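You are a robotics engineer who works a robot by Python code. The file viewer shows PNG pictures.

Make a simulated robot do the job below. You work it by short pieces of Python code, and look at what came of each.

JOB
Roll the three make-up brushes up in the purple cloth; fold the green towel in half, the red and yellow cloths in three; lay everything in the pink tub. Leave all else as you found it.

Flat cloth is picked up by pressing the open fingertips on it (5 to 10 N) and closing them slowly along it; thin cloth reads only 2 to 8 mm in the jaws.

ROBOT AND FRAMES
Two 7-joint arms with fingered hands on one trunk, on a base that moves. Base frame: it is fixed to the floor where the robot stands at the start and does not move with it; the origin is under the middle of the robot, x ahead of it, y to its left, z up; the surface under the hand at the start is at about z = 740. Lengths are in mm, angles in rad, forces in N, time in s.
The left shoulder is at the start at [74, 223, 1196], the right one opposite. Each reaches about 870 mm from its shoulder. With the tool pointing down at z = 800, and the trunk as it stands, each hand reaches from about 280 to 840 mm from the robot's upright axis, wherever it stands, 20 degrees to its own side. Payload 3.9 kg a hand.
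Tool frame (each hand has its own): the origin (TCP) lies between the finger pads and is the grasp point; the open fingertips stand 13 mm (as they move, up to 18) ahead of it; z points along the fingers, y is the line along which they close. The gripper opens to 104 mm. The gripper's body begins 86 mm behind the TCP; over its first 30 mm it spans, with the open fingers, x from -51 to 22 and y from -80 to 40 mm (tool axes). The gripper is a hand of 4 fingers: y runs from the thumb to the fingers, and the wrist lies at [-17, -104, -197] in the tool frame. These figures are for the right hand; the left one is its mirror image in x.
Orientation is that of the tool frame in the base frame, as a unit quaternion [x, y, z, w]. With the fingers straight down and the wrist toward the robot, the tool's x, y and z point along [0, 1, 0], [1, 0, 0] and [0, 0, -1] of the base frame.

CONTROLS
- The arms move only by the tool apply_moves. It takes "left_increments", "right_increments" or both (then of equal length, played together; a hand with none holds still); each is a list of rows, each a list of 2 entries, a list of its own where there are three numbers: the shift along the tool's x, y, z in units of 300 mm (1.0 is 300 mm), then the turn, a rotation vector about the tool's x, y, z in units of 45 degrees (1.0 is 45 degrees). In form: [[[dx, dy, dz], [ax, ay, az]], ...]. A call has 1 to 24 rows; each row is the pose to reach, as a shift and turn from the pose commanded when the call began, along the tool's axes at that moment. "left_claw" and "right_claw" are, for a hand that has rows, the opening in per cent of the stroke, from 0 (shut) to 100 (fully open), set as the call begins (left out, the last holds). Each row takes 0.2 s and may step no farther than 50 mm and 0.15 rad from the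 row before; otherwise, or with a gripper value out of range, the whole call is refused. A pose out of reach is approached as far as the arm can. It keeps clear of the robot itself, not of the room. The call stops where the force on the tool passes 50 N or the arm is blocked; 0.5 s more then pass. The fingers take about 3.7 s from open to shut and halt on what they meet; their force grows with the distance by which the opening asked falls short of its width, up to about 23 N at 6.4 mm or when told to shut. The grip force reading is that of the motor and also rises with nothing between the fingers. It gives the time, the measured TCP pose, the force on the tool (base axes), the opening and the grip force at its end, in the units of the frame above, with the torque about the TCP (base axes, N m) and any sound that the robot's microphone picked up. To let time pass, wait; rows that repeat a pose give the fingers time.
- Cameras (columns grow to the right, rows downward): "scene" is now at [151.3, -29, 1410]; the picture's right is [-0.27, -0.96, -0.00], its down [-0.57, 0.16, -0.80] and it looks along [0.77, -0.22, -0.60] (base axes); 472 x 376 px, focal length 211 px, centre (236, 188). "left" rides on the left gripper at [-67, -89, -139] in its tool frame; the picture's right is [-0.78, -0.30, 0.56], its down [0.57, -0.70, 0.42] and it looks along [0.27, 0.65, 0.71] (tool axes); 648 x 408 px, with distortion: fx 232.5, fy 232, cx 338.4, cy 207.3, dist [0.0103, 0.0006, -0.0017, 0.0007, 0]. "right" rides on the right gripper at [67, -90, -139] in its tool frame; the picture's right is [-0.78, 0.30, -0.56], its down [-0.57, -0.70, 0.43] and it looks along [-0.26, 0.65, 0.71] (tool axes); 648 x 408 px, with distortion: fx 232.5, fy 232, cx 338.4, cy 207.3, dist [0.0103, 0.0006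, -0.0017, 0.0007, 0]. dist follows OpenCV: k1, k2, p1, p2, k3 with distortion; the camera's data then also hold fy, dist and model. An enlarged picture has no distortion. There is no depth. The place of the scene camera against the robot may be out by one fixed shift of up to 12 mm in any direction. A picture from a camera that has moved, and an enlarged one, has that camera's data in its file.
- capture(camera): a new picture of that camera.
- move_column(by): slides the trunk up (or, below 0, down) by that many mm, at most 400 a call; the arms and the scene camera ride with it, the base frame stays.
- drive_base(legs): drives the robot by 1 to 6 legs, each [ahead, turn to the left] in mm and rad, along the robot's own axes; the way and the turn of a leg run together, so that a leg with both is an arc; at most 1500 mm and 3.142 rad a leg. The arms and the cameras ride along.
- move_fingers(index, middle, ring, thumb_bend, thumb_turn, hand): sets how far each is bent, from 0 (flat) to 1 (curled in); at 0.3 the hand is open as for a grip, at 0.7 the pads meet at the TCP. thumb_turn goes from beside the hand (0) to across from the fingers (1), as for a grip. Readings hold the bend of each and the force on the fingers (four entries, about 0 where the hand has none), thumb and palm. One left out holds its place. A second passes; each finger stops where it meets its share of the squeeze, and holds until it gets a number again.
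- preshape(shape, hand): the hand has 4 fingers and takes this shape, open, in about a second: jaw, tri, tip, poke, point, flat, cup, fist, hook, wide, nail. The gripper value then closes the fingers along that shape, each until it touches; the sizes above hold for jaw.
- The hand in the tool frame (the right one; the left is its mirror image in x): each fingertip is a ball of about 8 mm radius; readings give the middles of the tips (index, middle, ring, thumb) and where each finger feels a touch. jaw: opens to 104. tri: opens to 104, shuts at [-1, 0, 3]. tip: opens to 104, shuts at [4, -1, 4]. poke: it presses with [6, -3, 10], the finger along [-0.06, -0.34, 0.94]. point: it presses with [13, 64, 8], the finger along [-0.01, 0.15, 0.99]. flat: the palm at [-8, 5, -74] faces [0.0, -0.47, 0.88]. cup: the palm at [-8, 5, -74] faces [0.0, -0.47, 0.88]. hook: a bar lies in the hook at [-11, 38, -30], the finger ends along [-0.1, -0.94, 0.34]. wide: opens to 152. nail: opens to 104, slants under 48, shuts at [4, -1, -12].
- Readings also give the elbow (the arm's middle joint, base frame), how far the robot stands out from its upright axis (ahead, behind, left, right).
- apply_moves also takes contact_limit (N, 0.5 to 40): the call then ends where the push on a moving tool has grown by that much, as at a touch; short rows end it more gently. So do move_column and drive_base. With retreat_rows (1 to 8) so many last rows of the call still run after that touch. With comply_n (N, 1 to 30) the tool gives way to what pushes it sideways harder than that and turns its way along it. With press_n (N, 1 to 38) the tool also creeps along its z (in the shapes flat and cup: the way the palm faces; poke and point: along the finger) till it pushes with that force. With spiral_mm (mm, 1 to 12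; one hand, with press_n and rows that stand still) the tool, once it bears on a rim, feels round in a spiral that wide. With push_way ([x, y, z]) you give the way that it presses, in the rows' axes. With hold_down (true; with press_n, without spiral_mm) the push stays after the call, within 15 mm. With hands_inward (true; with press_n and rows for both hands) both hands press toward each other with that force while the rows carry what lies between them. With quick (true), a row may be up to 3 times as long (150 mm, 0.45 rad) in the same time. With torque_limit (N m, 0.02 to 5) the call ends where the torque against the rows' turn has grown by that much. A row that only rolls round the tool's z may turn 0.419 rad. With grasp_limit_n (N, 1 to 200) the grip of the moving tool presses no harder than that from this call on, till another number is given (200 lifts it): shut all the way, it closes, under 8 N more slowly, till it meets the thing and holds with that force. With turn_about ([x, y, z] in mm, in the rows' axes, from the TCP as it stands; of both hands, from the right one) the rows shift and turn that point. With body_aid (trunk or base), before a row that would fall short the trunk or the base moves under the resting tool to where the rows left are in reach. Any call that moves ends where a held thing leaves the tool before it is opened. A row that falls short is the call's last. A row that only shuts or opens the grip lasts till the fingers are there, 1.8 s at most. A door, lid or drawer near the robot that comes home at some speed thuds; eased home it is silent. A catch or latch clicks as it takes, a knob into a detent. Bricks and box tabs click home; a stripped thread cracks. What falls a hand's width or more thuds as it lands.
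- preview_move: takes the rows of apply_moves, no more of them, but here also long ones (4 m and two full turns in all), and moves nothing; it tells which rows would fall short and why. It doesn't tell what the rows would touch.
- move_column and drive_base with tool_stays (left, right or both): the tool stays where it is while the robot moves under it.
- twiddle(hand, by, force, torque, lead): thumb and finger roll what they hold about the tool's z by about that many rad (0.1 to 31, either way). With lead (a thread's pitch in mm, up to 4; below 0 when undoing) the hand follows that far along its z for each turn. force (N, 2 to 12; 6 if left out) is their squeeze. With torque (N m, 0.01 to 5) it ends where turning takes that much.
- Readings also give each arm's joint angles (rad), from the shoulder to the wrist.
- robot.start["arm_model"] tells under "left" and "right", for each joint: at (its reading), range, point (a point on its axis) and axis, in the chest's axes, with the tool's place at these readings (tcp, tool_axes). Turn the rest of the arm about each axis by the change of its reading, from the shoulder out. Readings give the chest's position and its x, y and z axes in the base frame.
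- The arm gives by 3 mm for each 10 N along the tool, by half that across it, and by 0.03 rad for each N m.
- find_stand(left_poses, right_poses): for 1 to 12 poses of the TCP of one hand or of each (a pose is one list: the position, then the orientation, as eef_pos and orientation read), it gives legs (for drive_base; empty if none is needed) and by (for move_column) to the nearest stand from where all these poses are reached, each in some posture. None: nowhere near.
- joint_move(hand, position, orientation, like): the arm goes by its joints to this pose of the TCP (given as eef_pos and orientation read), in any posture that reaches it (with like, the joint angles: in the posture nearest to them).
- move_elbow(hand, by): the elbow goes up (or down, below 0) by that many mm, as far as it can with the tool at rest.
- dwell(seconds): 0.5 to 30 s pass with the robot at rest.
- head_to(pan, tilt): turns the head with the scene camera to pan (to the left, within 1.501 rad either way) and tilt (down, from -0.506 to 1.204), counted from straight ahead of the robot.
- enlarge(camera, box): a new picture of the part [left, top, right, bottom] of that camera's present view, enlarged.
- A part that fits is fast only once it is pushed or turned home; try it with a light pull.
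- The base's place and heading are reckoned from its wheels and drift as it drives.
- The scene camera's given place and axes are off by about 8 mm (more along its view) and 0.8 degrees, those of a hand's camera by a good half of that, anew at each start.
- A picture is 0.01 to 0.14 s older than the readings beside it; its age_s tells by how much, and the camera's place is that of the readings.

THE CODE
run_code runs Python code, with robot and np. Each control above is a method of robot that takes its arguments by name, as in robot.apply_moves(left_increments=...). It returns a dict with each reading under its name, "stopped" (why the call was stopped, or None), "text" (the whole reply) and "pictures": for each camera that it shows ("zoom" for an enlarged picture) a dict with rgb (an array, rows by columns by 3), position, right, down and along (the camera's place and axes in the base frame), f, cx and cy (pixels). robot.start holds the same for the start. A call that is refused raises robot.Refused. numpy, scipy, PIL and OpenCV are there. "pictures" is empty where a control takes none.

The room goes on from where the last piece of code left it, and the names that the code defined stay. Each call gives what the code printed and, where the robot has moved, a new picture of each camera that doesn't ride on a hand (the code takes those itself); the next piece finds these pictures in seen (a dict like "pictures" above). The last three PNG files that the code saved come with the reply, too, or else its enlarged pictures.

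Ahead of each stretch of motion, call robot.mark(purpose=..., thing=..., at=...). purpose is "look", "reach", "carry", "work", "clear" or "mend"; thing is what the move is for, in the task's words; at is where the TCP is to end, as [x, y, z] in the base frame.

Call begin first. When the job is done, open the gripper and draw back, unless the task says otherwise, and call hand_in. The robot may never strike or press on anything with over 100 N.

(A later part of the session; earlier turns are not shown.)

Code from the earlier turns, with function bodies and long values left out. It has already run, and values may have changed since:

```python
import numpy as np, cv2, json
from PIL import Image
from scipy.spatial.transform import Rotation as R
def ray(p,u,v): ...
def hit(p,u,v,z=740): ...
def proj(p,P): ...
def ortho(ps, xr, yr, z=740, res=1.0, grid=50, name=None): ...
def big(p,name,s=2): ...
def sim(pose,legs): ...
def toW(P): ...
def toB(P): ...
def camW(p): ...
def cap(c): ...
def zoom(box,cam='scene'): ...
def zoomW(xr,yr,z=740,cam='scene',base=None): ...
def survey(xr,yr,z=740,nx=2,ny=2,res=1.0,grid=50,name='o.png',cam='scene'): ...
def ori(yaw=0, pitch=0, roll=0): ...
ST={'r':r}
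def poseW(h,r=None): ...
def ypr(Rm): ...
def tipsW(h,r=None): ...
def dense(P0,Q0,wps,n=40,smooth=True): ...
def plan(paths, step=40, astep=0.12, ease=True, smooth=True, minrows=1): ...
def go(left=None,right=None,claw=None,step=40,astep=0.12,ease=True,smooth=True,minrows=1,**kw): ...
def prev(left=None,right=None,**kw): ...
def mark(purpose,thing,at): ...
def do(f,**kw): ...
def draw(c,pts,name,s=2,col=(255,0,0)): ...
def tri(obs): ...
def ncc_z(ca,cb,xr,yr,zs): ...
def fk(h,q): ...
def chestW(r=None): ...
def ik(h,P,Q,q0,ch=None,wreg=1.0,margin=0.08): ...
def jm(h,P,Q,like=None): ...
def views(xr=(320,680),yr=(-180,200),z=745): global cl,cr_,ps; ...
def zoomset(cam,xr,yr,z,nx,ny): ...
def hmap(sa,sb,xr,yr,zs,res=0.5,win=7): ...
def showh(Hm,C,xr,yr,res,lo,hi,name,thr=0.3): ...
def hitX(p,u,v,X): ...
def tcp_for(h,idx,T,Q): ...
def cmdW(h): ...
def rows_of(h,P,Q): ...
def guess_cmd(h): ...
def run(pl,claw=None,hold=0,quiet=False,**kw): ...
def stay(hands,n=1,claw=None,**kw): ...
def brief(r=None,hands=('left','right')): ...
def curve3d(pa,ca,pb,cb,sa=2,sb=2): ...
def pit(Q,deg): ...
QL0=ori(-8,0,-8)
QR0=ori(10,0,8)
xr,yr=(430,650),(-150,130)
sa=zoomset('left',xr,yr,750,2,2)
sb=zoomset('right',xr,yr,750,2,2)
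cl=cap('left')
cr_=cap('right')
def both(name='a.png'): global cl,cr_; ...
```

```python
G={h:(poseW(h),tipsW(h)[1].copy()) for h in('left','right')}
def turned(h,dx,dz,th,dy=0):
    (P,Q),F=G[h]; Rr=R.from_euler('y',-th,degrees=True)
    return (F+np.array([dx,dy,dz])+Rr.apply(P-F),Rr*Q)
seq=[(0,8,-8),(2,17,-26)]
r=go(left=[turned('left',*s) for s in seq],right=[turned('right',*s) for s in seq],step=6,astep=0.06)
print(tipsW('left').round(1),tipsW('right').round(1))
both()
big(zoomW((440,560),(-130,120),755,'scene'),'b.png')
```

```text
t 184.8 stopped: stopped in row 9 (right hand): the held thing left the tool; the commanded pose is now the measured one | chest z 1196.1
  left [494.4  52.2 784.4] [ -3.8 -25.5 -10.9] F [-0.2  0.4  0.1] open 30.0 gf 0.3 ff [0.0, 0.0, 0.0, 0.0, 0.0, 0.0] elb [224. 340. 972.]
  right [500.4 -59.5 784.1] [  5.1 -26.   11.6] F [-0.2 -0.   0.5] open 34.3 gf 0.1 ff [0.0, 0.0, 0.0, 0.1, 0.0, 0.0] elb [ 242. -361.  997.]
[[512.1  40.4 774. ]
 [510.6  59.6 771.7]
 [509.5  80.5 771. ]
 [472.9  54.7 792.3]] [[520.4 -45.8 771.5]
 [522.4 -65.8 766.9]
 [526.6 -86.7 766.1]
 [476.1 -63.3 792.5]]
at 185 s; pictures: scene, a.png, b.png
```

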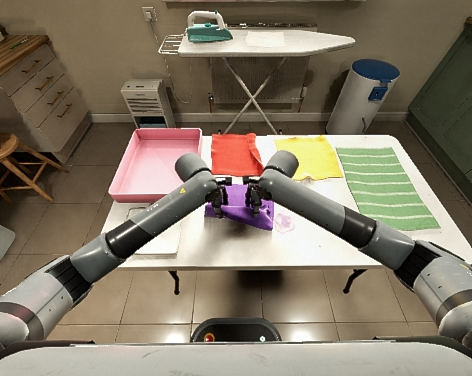

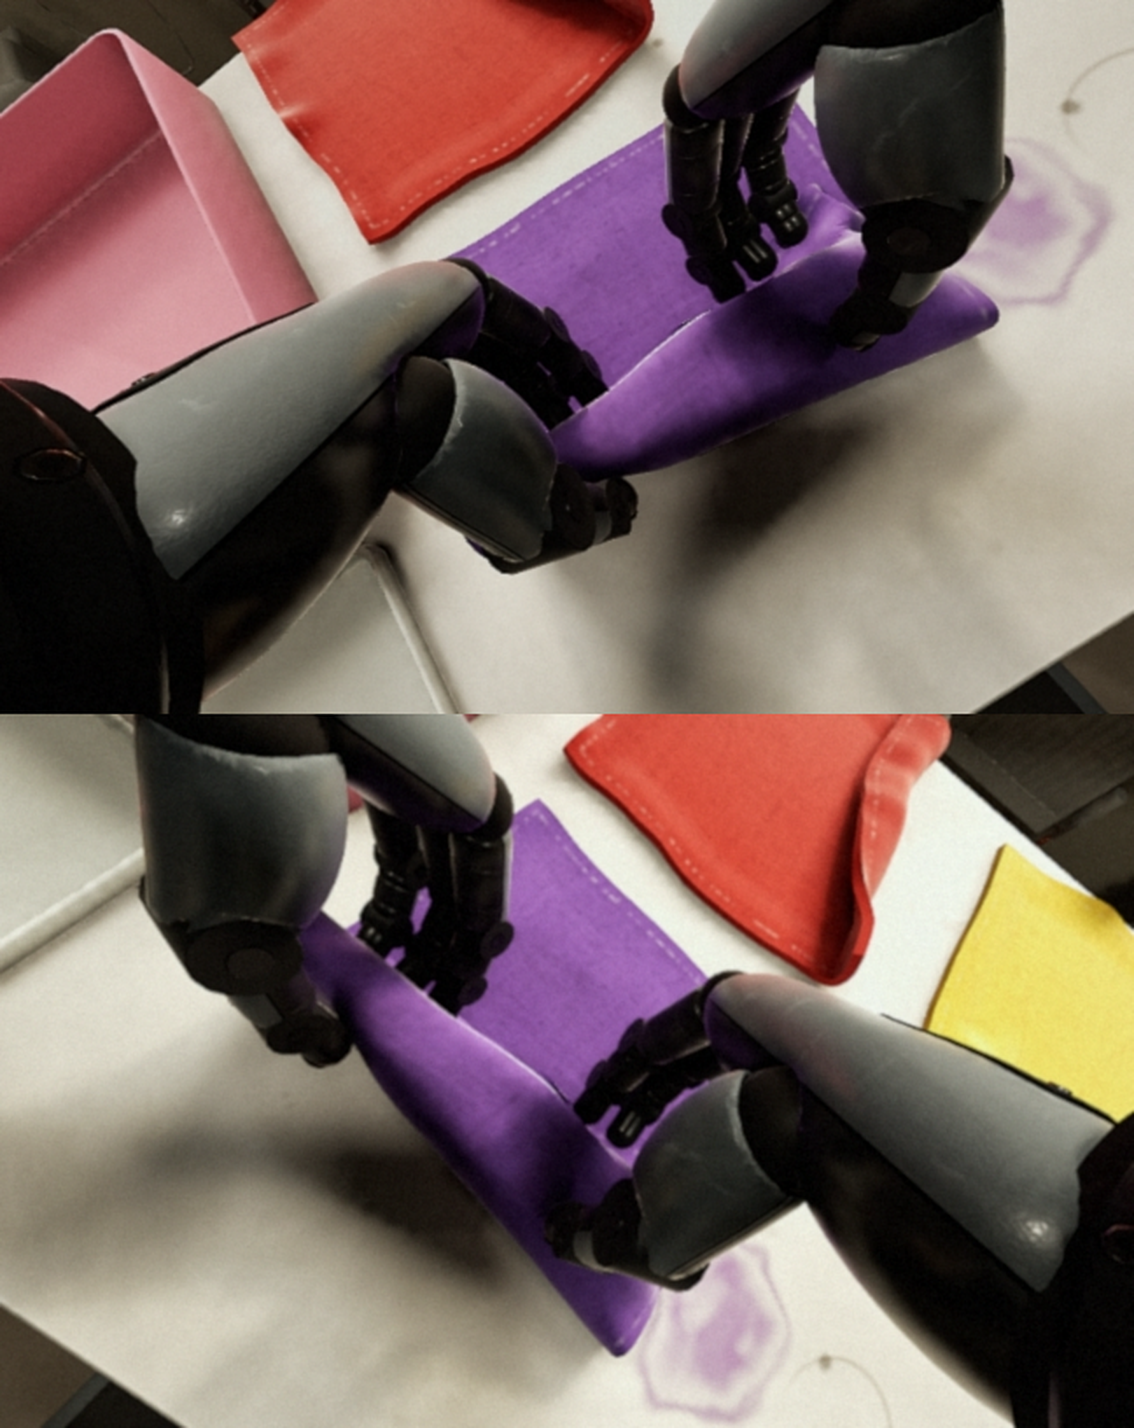

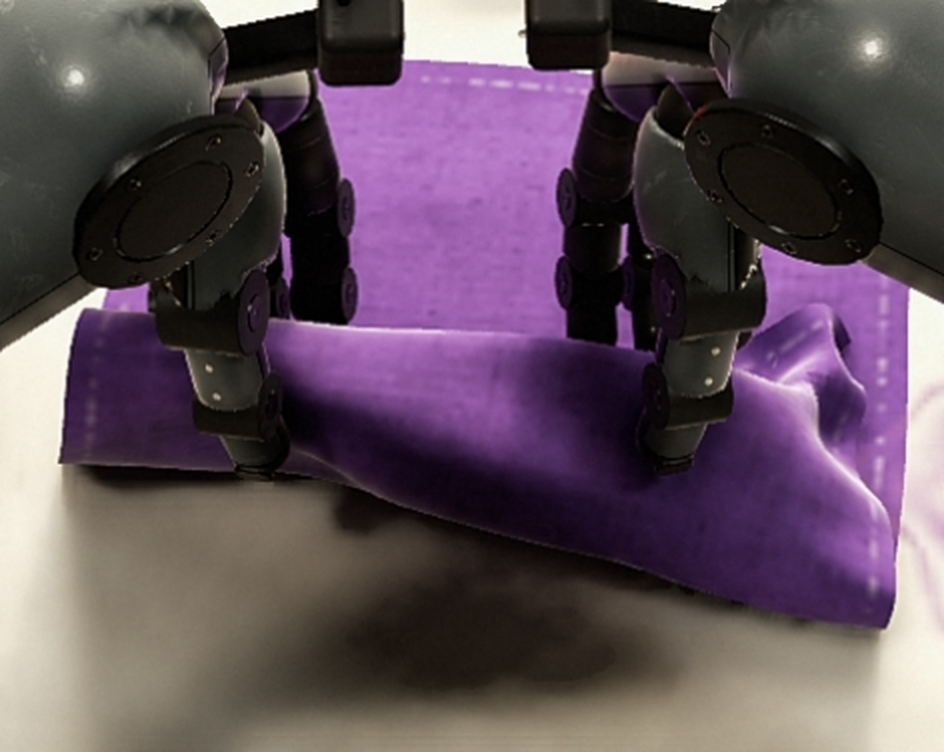

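```python
big(zoomW((450,560),(-130,30),760,'left'),'a.png')
big(zoomW((450,560),(-30,125),770,'right'),'b.png')
raw,ps=survey((420,680),(-160,160),nx=1,ny=2,res=0.4,grid=20,z=742)
print(ST['r'].get('left_touch'),ST['r'].get('right_touch'))
```

```text
None None
at 185 s; pictures: a.png, b.png, o.png
```

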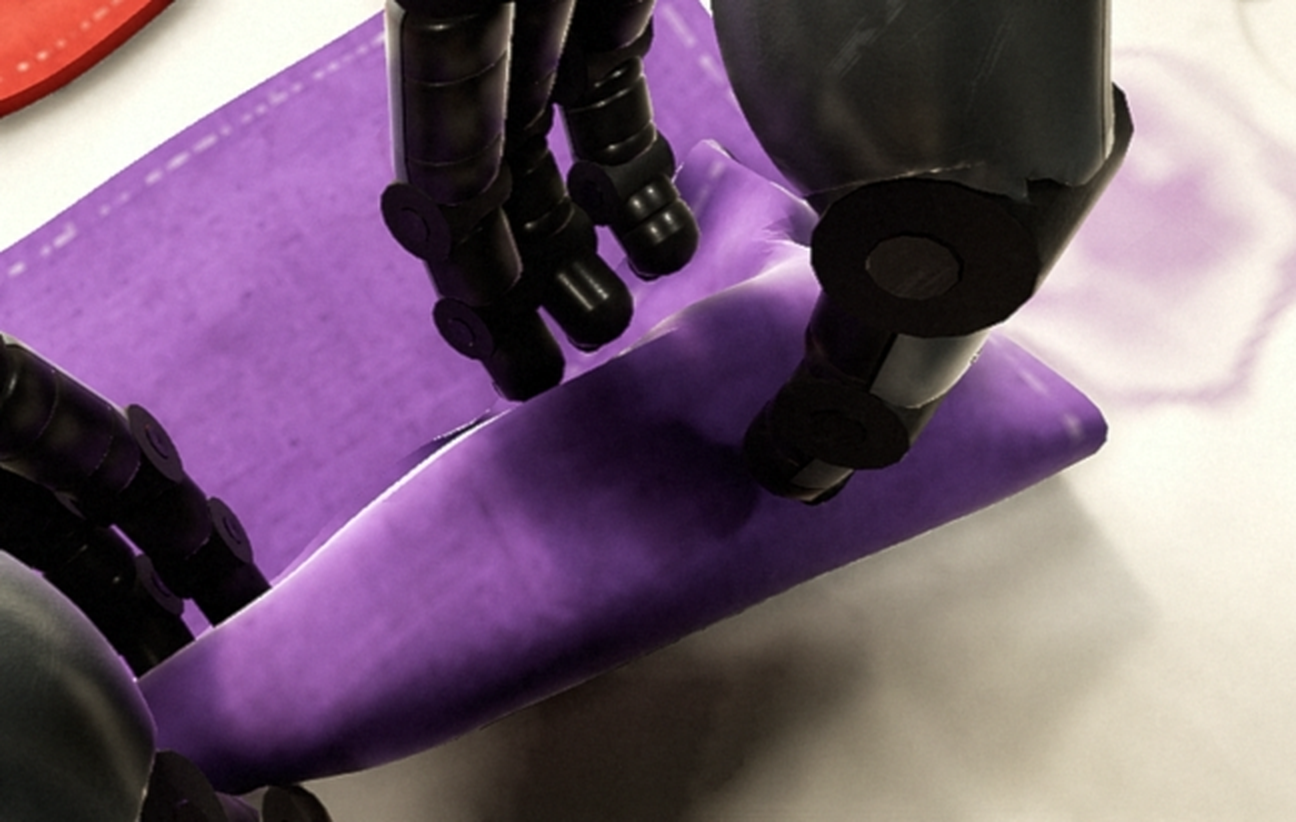

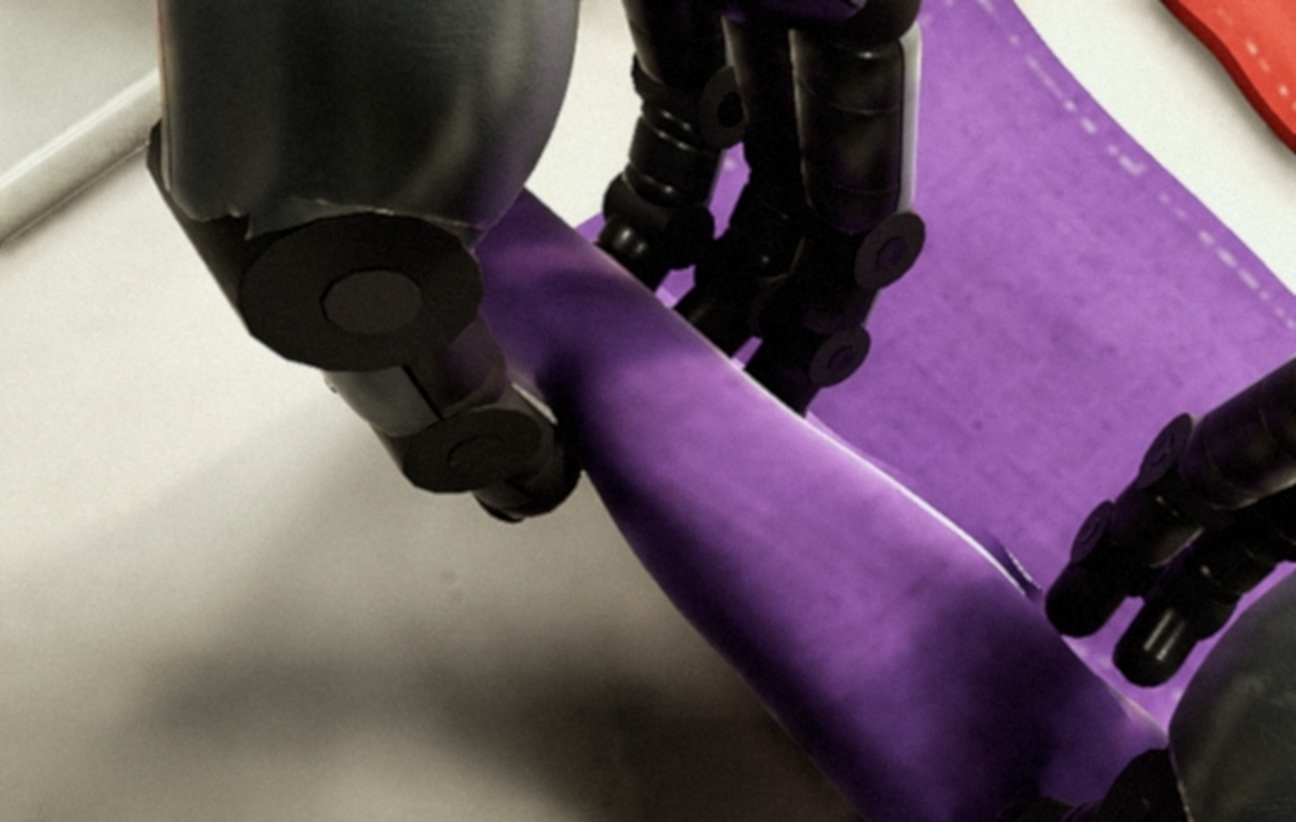

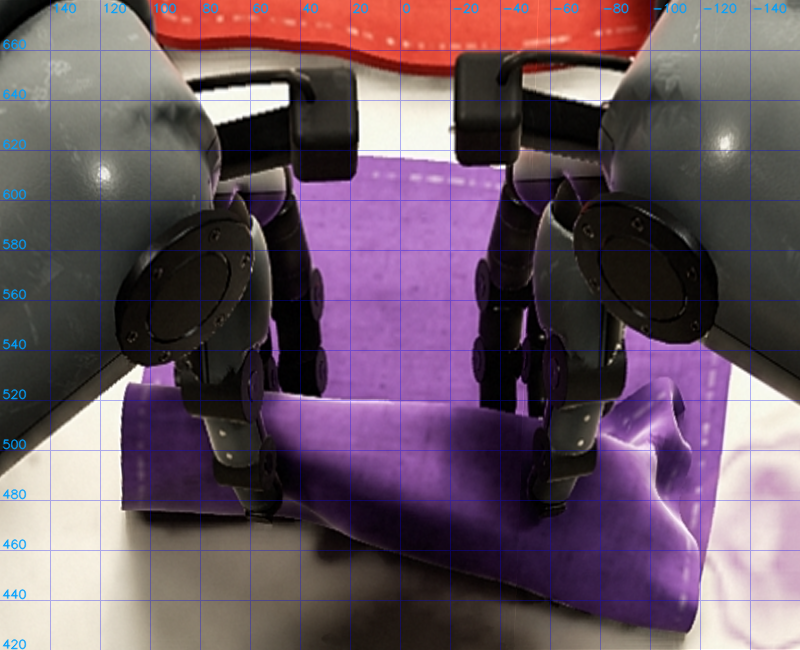

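```python
mark('mend','bundle of brushes in the purple cloth',(488,-52,755))
QR1=pit(ori(4,0,6),-3)
r=go(right=[((494,-55,782),pit(ori(6,0,7),-14)),((487,-52,772),QR1)],step=3,astep=0.05,claw=70)
r=go(right=[((487,-52,754.5),QR1)],step=5,ease=False,contact_limit=2.5)
print(tipsW('right').round(1))
big(zoomW((440,560),(-130,30),760,'left'),'c.png')
r=go(right=[((493,-52,754.5),QR1)],step=1,ease=False,claw=28,hold=3,grasp_limit_n=9)
print(tipsW('right').round(1),r.get('right_touch'))
both()
big(zoomW((440,560),(-130,120),755,'scene'),'b.png')
```

```text
t 187.6 stopped: None | chest z 1196.0
  right [487.2 -52.2 772.1] [ 3.8 -2.9  6.3] F [-0.   0.3  0.6] open 70.7 gf 0.2 ff [0.0, 0.0, 0.0, 0.0, 0.0, 0.0] elb [ 185. -375.  973.]
t 188.8 stopped: None | chest z 1196.1
  right [487.  -51.5 755.2] [ 3.6 -2.9  6. ] F [-0.2 -0.1  2. ] open 70.6 gf 0.2 ff [0.0, 0.0, 0.1, 0.0, 0.0, 0.0] elb [ 182. -370.  968.]
[[527.6 -37.5 750. ]
 [528.7 -59.2 748.2]
 [532.5 -82.3 748.9]
 [443.2 -54.2 754.4]]
t 191.1 stopped: None | chest z 1196.1
  right [492.6 -51.6 754.4] [ 3.6 -2.9  6.1] F [-0.3  0.4  0.6] open 24.0 gf 1.0 ff [0.1, 0.0, 0.1, 0.1, 0.0, 0.0] elb [ 185. -368.  969.]
[[508.9 -41.8 750. ]
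 [510.7 -60.9 747.8]
 [507.1 -81.5 750.6]
 [471.5 -52.  753.7]] None
at 193 s; pictures: scene, c.png, a.png, b.png
```

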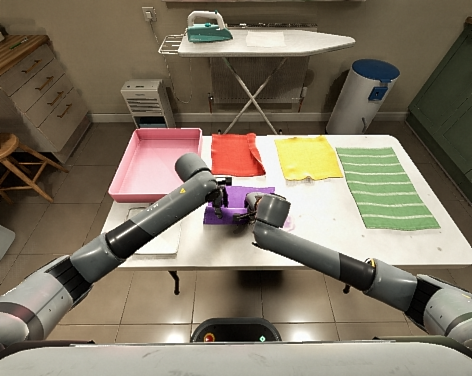

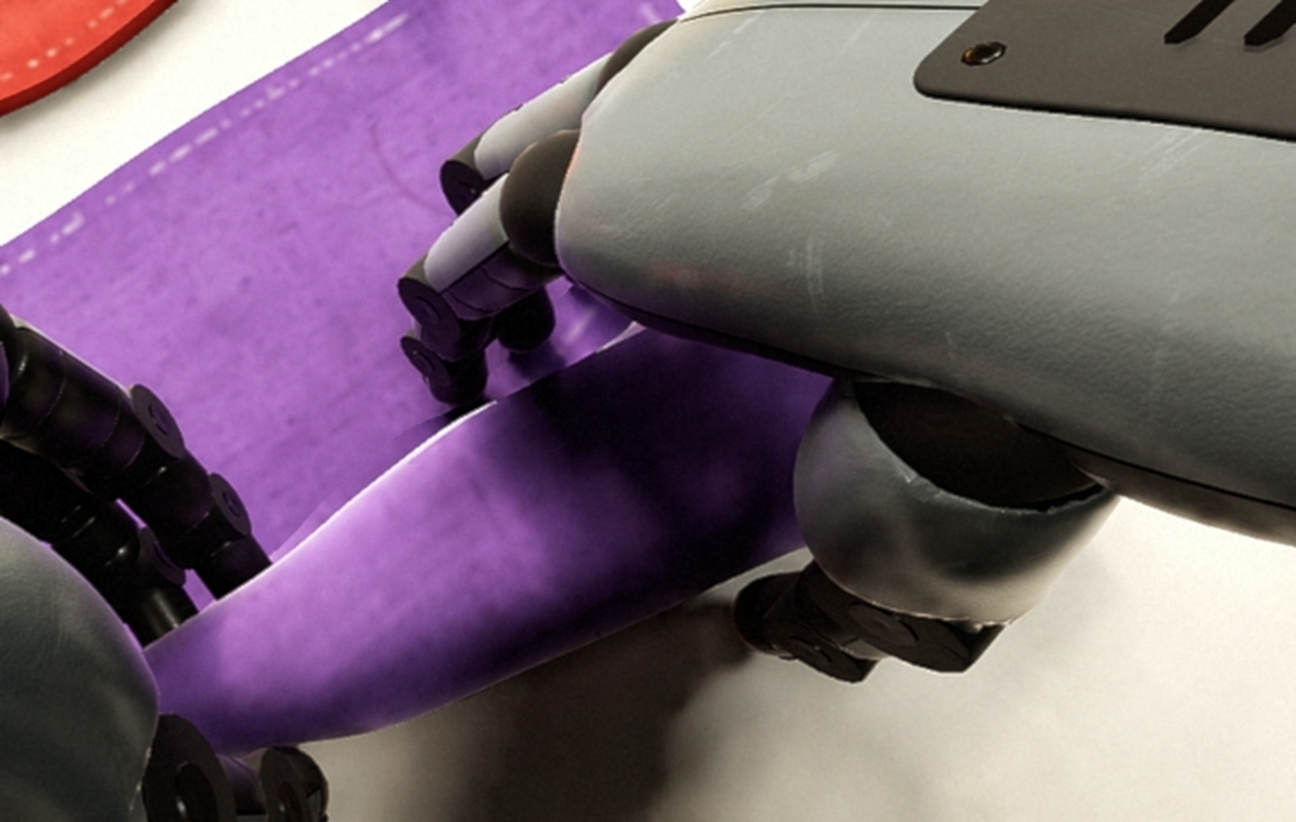

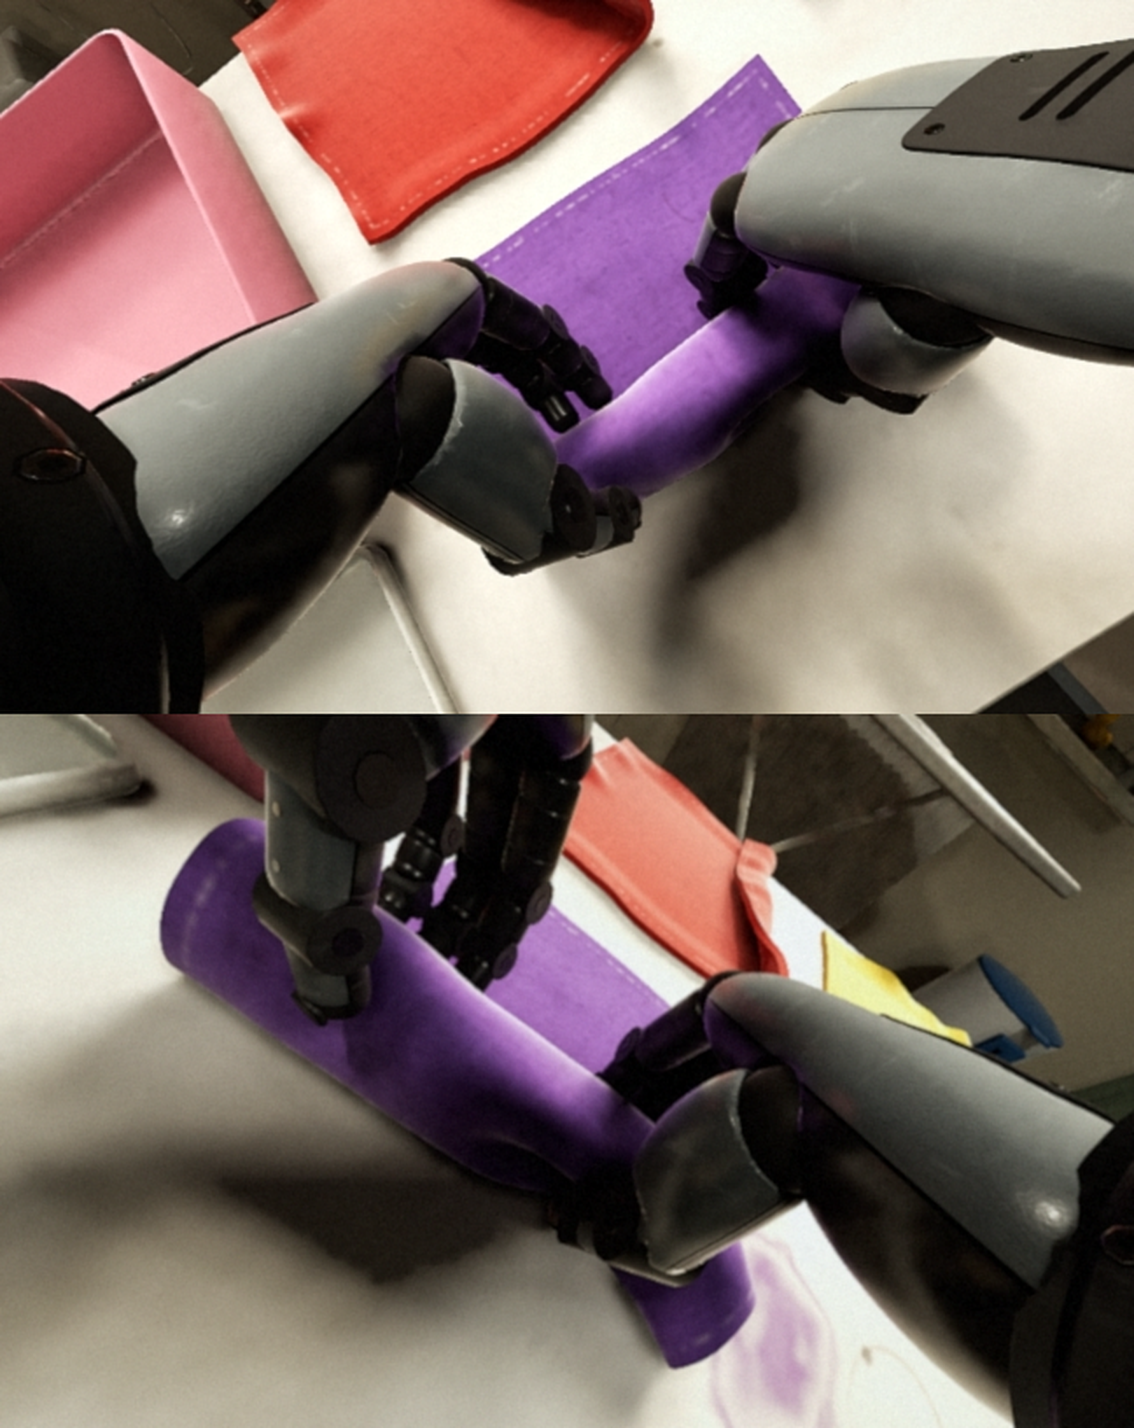

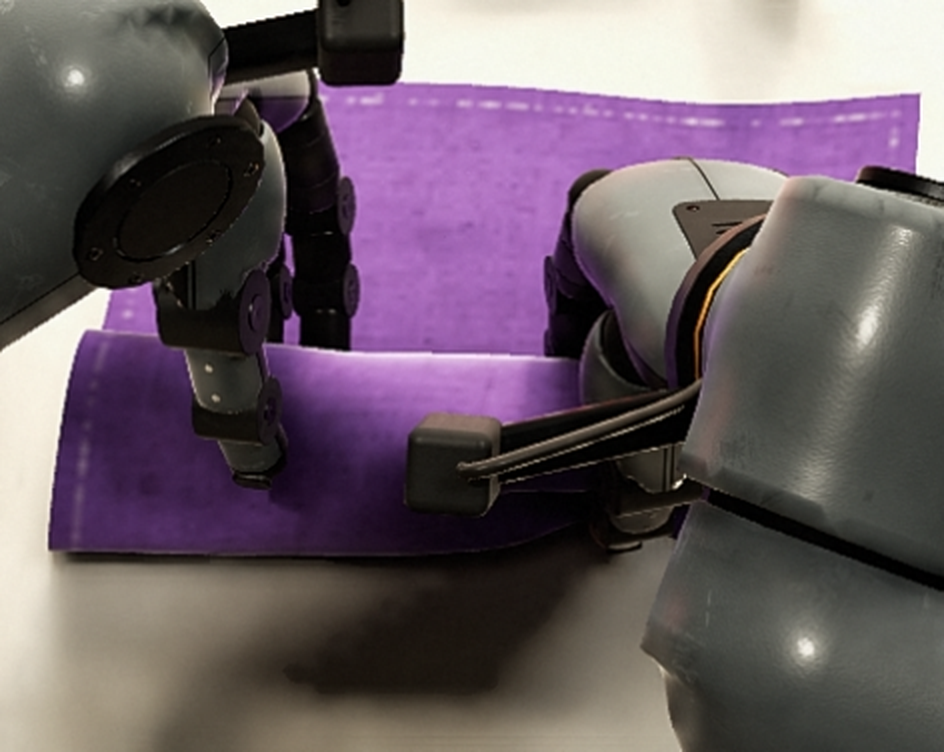

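```python
mark('mend','bundle of brushes in the purple cloth',(487,50,755))
QL1=pit(ori(-6,0,-7),-2)
r=go(left=[((490,52,784),pit(ori(-7,0,-8),-14)),((484,51,774),QL1)],step=2.5,astep=0.05,claw=68)
r=go(left=[((484,51,755.5),QL1)],step=5,ease=False,contact_limit=2.5)
print(tipsW('left').round(1))
r=go(left=[((489,51,755.5),QL1)],step=1,ease=False,claw=28,hold=3,grasp_limit_n=9)
print(tipsW('left').round(1),r.get('left_touch'))
both()
big(zoomW((440,620),(-130,120),755,'scene'),'b.png')
```

```text
t 195.3 stopped: None | chest z 1196.1
  left [483.6  50.9 775.3] [-5.9 -2.5 -7.8] F [-0.7  1.3  3.1] open 68.1 gf 0.1 ff [0.0, 0.0, 0.0, 0.1, 0.0, 0.0] elb [160. 362. 954.]
t 196.3 stopped: stopped in row 2 (left hand): the force on the tool changed by as much as was asked (hand on the other arm); the commanded pose now lies on the row's line, as far along as the tool got | chest z 1196.0
  left [483.8  50.4 774. ] [-6.  -2.6 -8. ] F [-0.1  0.6  0.3] open 68.1 gf 0.1 ff [0.0, 0.1, 0.0, 0.0, 0.0, 0.1] elb [160. 362. 954.]
[[523.4  34.4 770. ]
 [524.9  55.2 766.8]
 [528.5  78.6 767.5]
 [440.3  55.2 772.7]]
t 201.0 stopped: None | chest z 1196.1
  left [489.3  50.9 762.2] [-6.3 -2.  -8.5] F [ 0.2  5.  10.7] open 21.9 gf 0.5 ff [1.0, 0.1, 0.8, 0.0, 5.4, 0.0] elb [159. 360. 953.]
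[[506.1  40.5 758.7]
 [507.9  59.  755.2]
 [505.9  79.7 757.3]
 [467.4  51.9 759.8]] [[-9.2, 12.0, 6.2], None, [29.6, 6.3, 4.5], [1.0, -18.3, 8.2]]
at 202 s; pictures: scene, a.png, b.png
```

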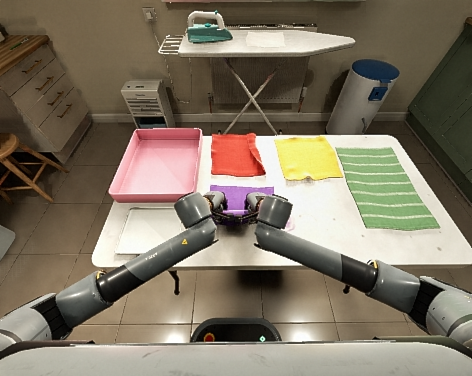

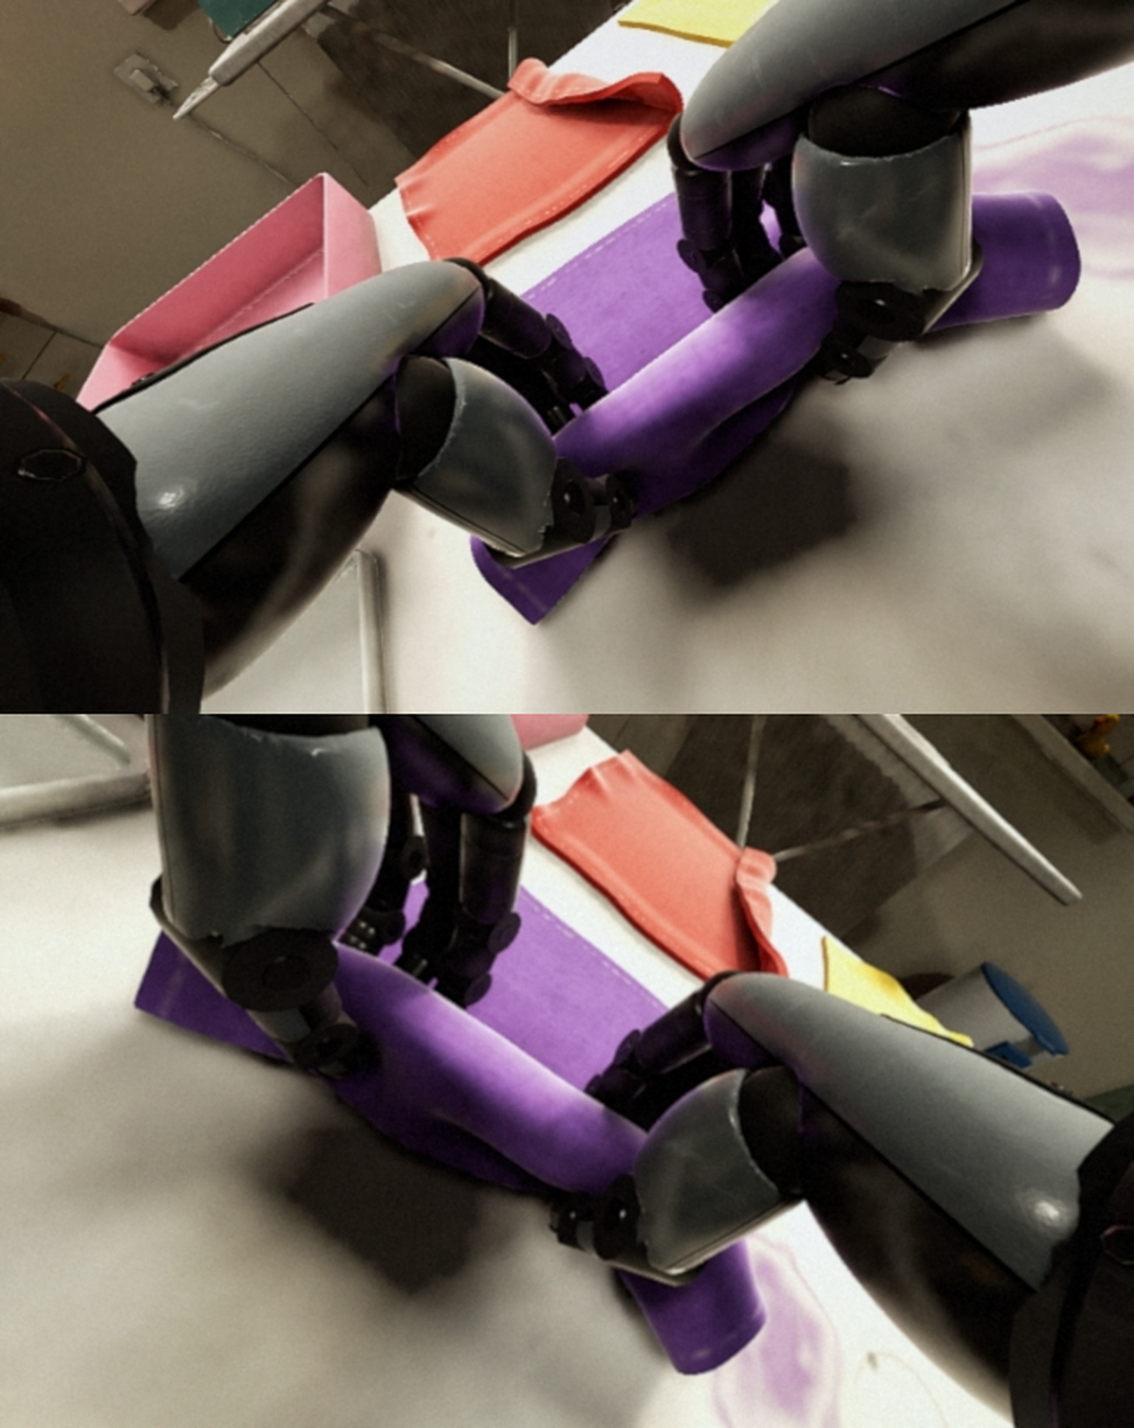

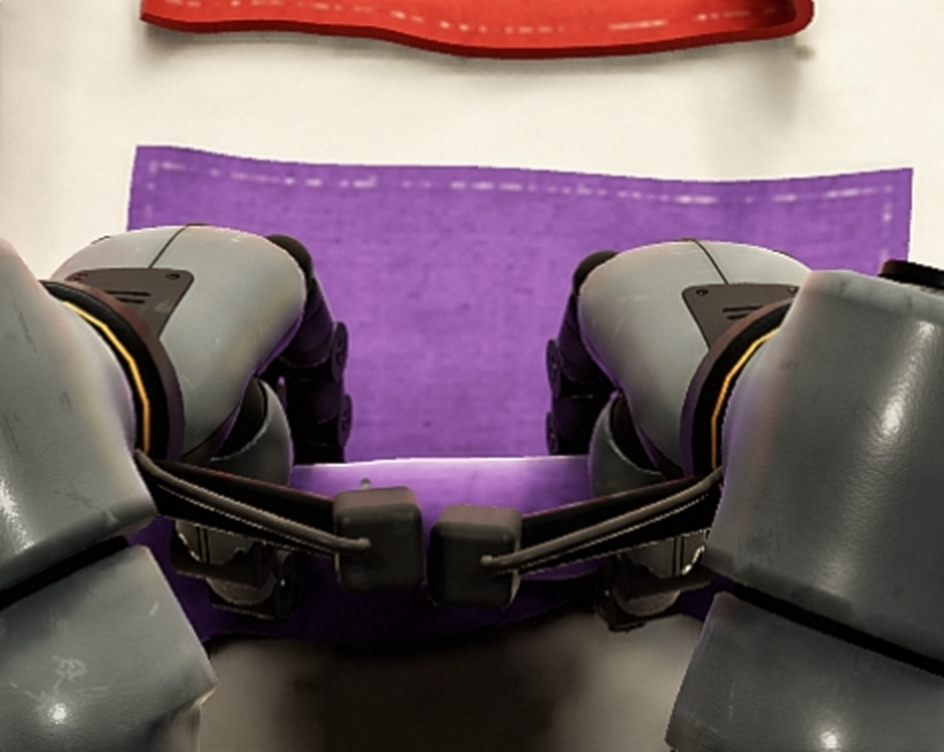

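```python
QL1=pit(ori(-9,0,-11.5),-1)
r=go(left=[((488,53,767),QL1),((484,53,768),QL1)],step=1.2,astep=0.03,claw=68,ease=False,hold=2)
r=go(left=[((484,53,755.5),QL1)],step=4,ease=False,contact_limit=2.5)
print(tipsW('left').round(1))
both()
big(zoomW((440,620),(-130,120),755,'scene'),'b.png')
```

```text
t 208.6 stopped: None | chest z 1196.1
  left [483.6  53.4 768.7] [ -8.7  -0.9 -11.4] F [-0.1  0.4  0.1] open 69.6 gf 0.1 ff [0.0, 0.1, 0.1, 0.0, 0.0, 0.0] elb [149. 373. 957.]
t 209.9 stopped: None | chest z 1196.1
  left [483.4  53.4 755.4] [ -8.7  -1.  -11.4] F [-0.1  0.3  0.2] open 69.6 gf 0.0 ff [0.1, 0.1, 0.0, 0.0, 0.0, 0.0] elb [146. 370. 955.]
[[522.8  35.3 752.9]
 [526.5  56.3 748.3]
 [529.   79.4 747.9]
 [441.   59.4 753.3]]
at 210 s; pictures: scene, a.png, b.png
```

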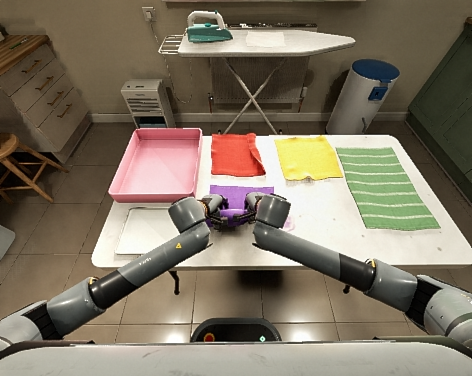

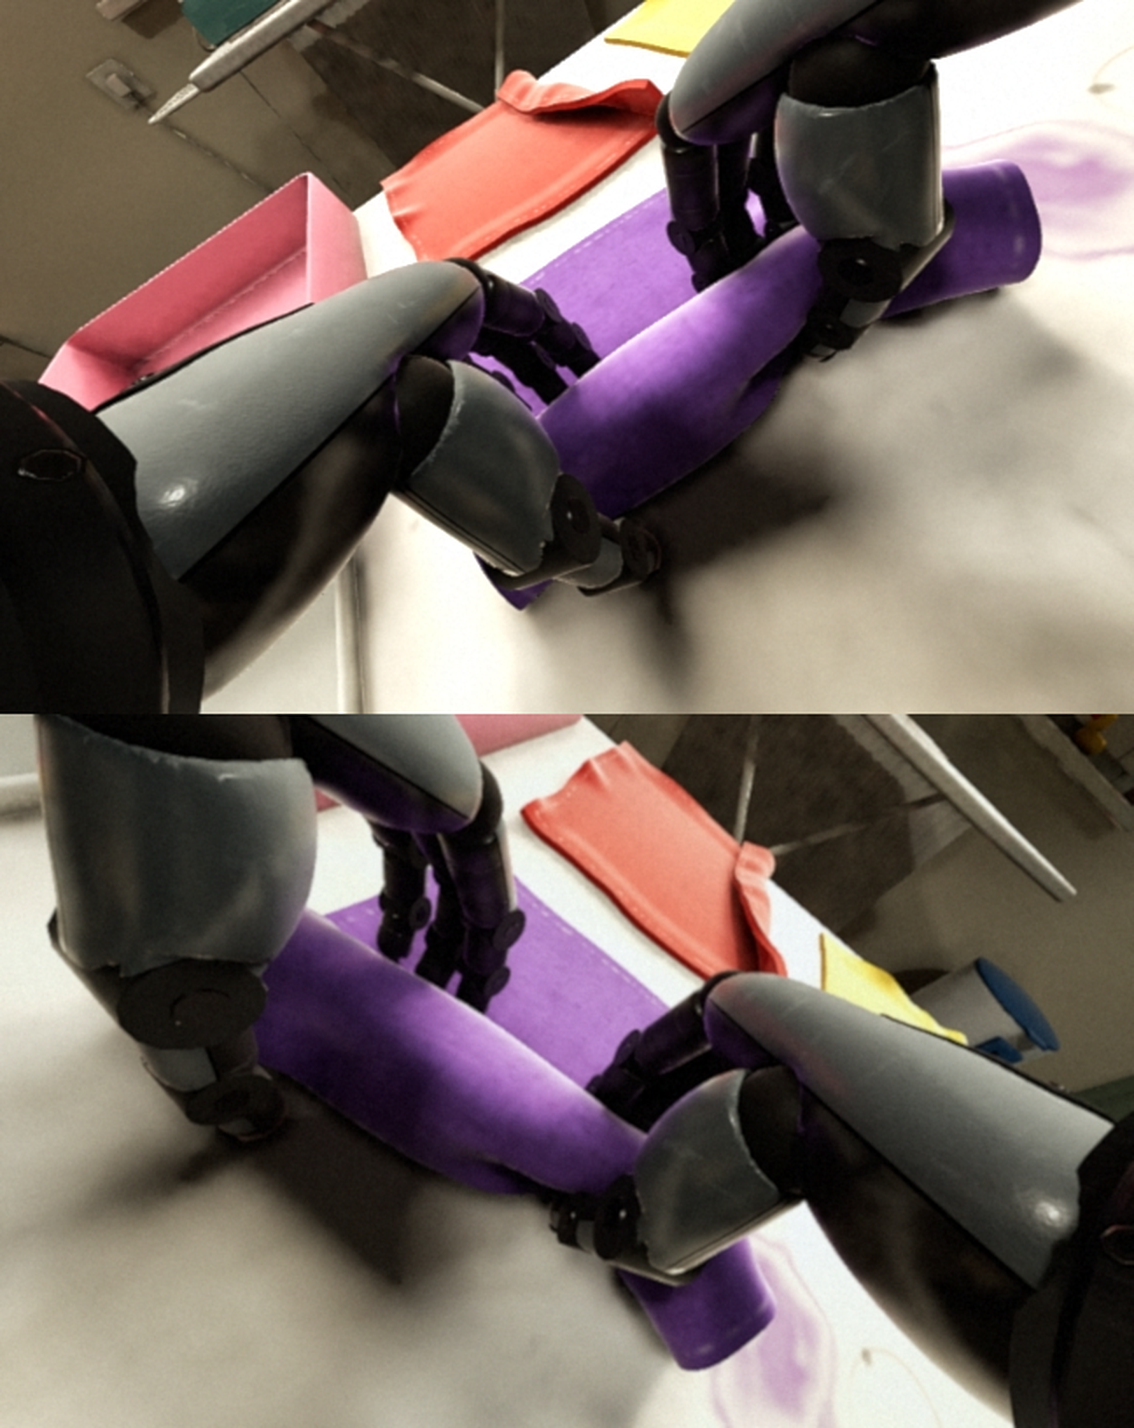

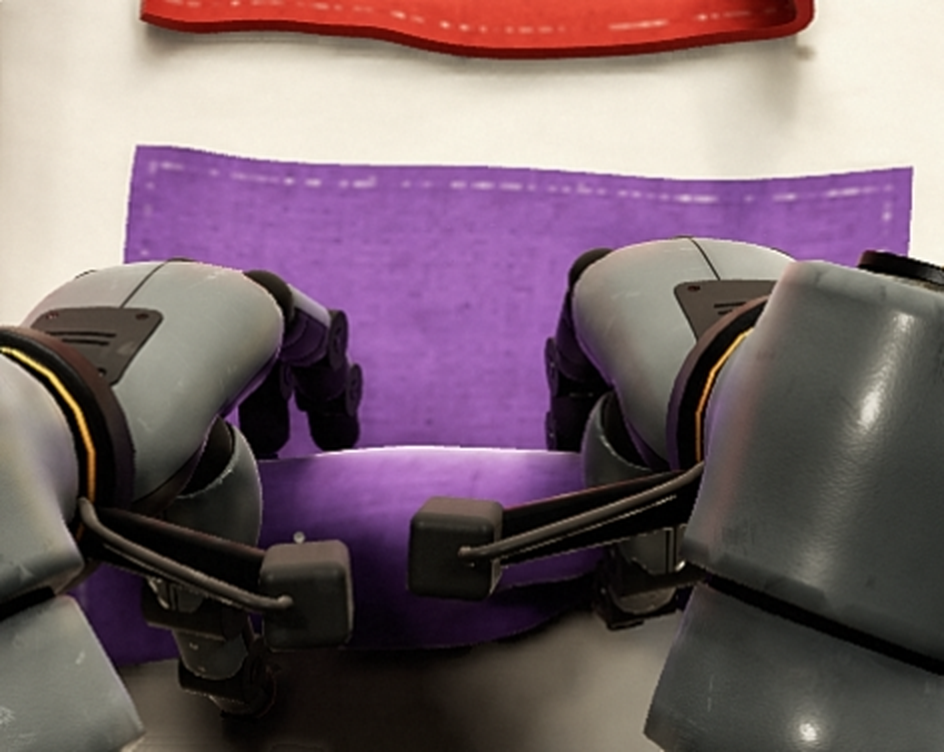

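```python
mark('work','roll the brushes in the purple cloth',(505,53,775))
QL1=pit(ori(-9,0,-11.5),1.5)
r=go(left=[((484,53,754.3),QL1),((488,53,754.3),QL1)],step=1,ease=False,claw=27,hold=3,grasp_limit_n=9)
print(tipsW('left').round(1),r.get('left_touch'))
both()
big(zoomW((440,620),(-130,120),755,'scene'),'b.png')
```

```text
t 212.1 stopped: None | chest z 1196.1
  left [488.8  52.2 755.8] [ -9.2   1.5 -11.5] F [0.4 0.2 3.5] open 28.6 gf 8.5 ff [5.2, 0.0, 0.1, 0.0, 4.7, 0.1] elb [142. 369. 953.]
[[507.7  39.8 754. ]
 [509.7  59.5 750.2]
 [509.5  79.9 749.5]
 [462.9  55.1 752.3]] [[-8.9, 14.3, 5.7], None, None, [2.5, -21.1, 6.0]]
at 212 s; pictures: scene, a.png, b.png
```

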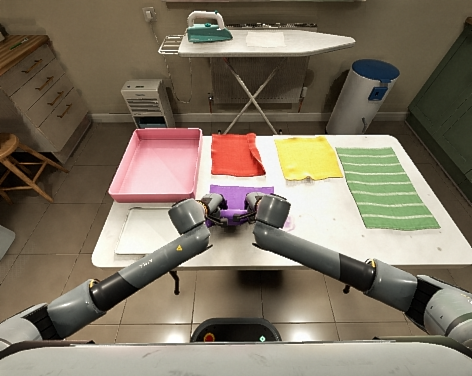

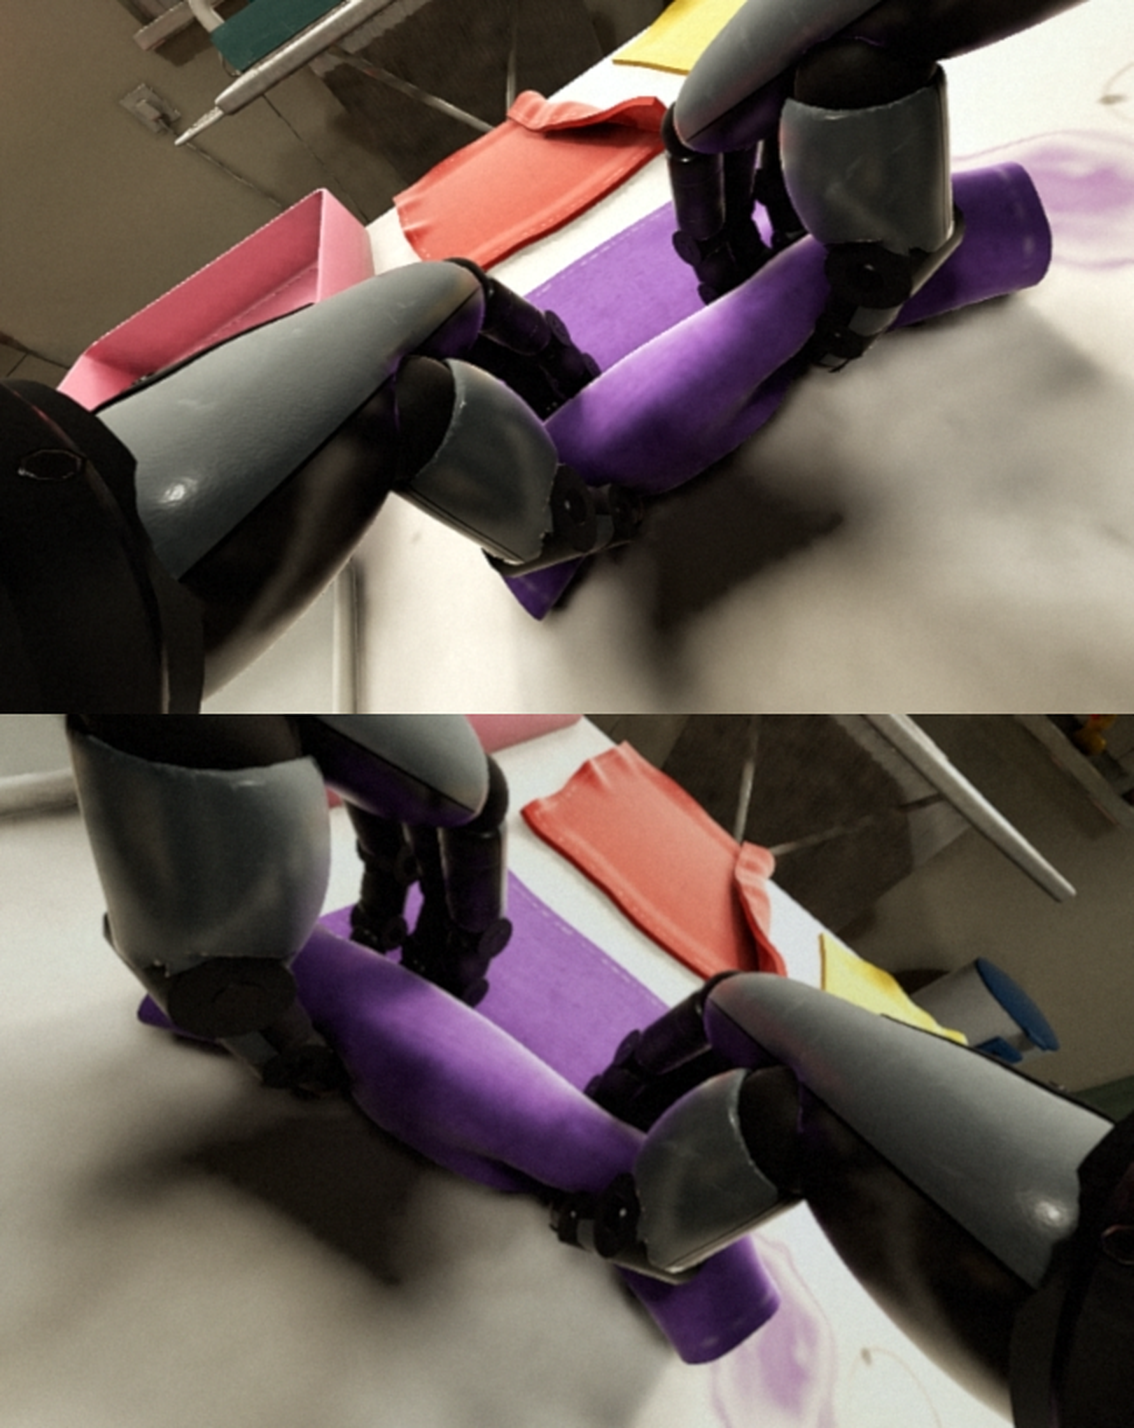

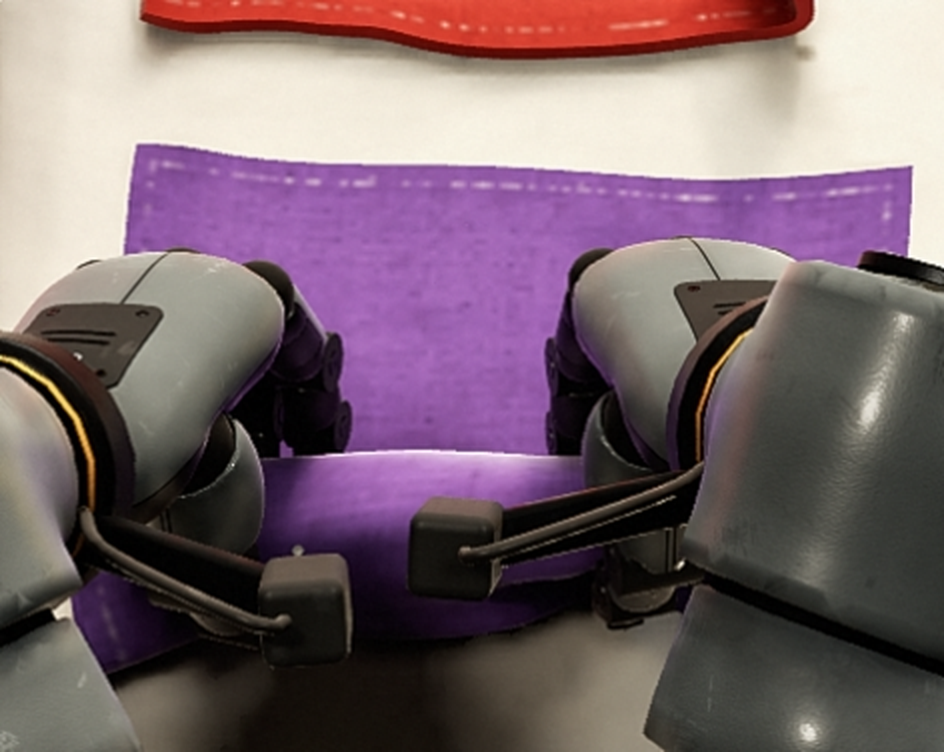

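```python
r=stay(['left'],2,grasp_limit_n=4)
G={h:(poseW(h),tipsW(h)[1].copy()) for h in('left','right')}
seq=[(-3,3,-10),(-14,6,-32),(-26,6,-54)]
r=go(left=[turned('left',*s,dy=2) for s in seq],right=[turned('right',*s,dy=-2) for s in seq],step=6,astep=0.07)
print(tipsW('left').round(1),tipsW('right').round(1))
both()
big(zoomW((420,620),(-130,120),755,'scene'),'b.png')
```

```text
t 213.0 stopped: None | chest z 1196.1
  left [489.2  52.1 756.1] [ -9.3   1.5 -11.5] F [0.8 0.3 3.5] open 27.4 gf 2.5 ff [3.3, 0.1, 0.1, 0.0, 3.8, 0.0] elb [143. 370. 953.]
t 216.5 stopped: None | chest z 1196.5
  left [476.2  53.7 776.4] [  3.8 -54.  -14.3] F [-0.   0.4 -0.3] open 15.9 gf 0.1 ff [0.0, 0.1, 0.0, 0.1, 0.1, 0.0] elb [270. 310. 993.]
  right [478.  -53.3 770.5] [ -2.9 -56.9   6.6] F [0.4 0.  1.7] open 19.7 gf 0.3 ff [0.0, 0.0, 0.1, 0.0, 0.1, 0.1] elb [ 291. -289. 1003.]
[[481.8  43.4 764.6]
 [479.7  61.7 761.4]
 [478.8  81.5 762.7]
 [461.2  57.1 790.8]] [[483.8 -44.  755.3]
 [482.4 -63.6 755.1]
 [482.2 -83.2 758.4]
 [464.9 -54.2 785.7]]
at 217 s; pictures: scene, a.png, b.png
```

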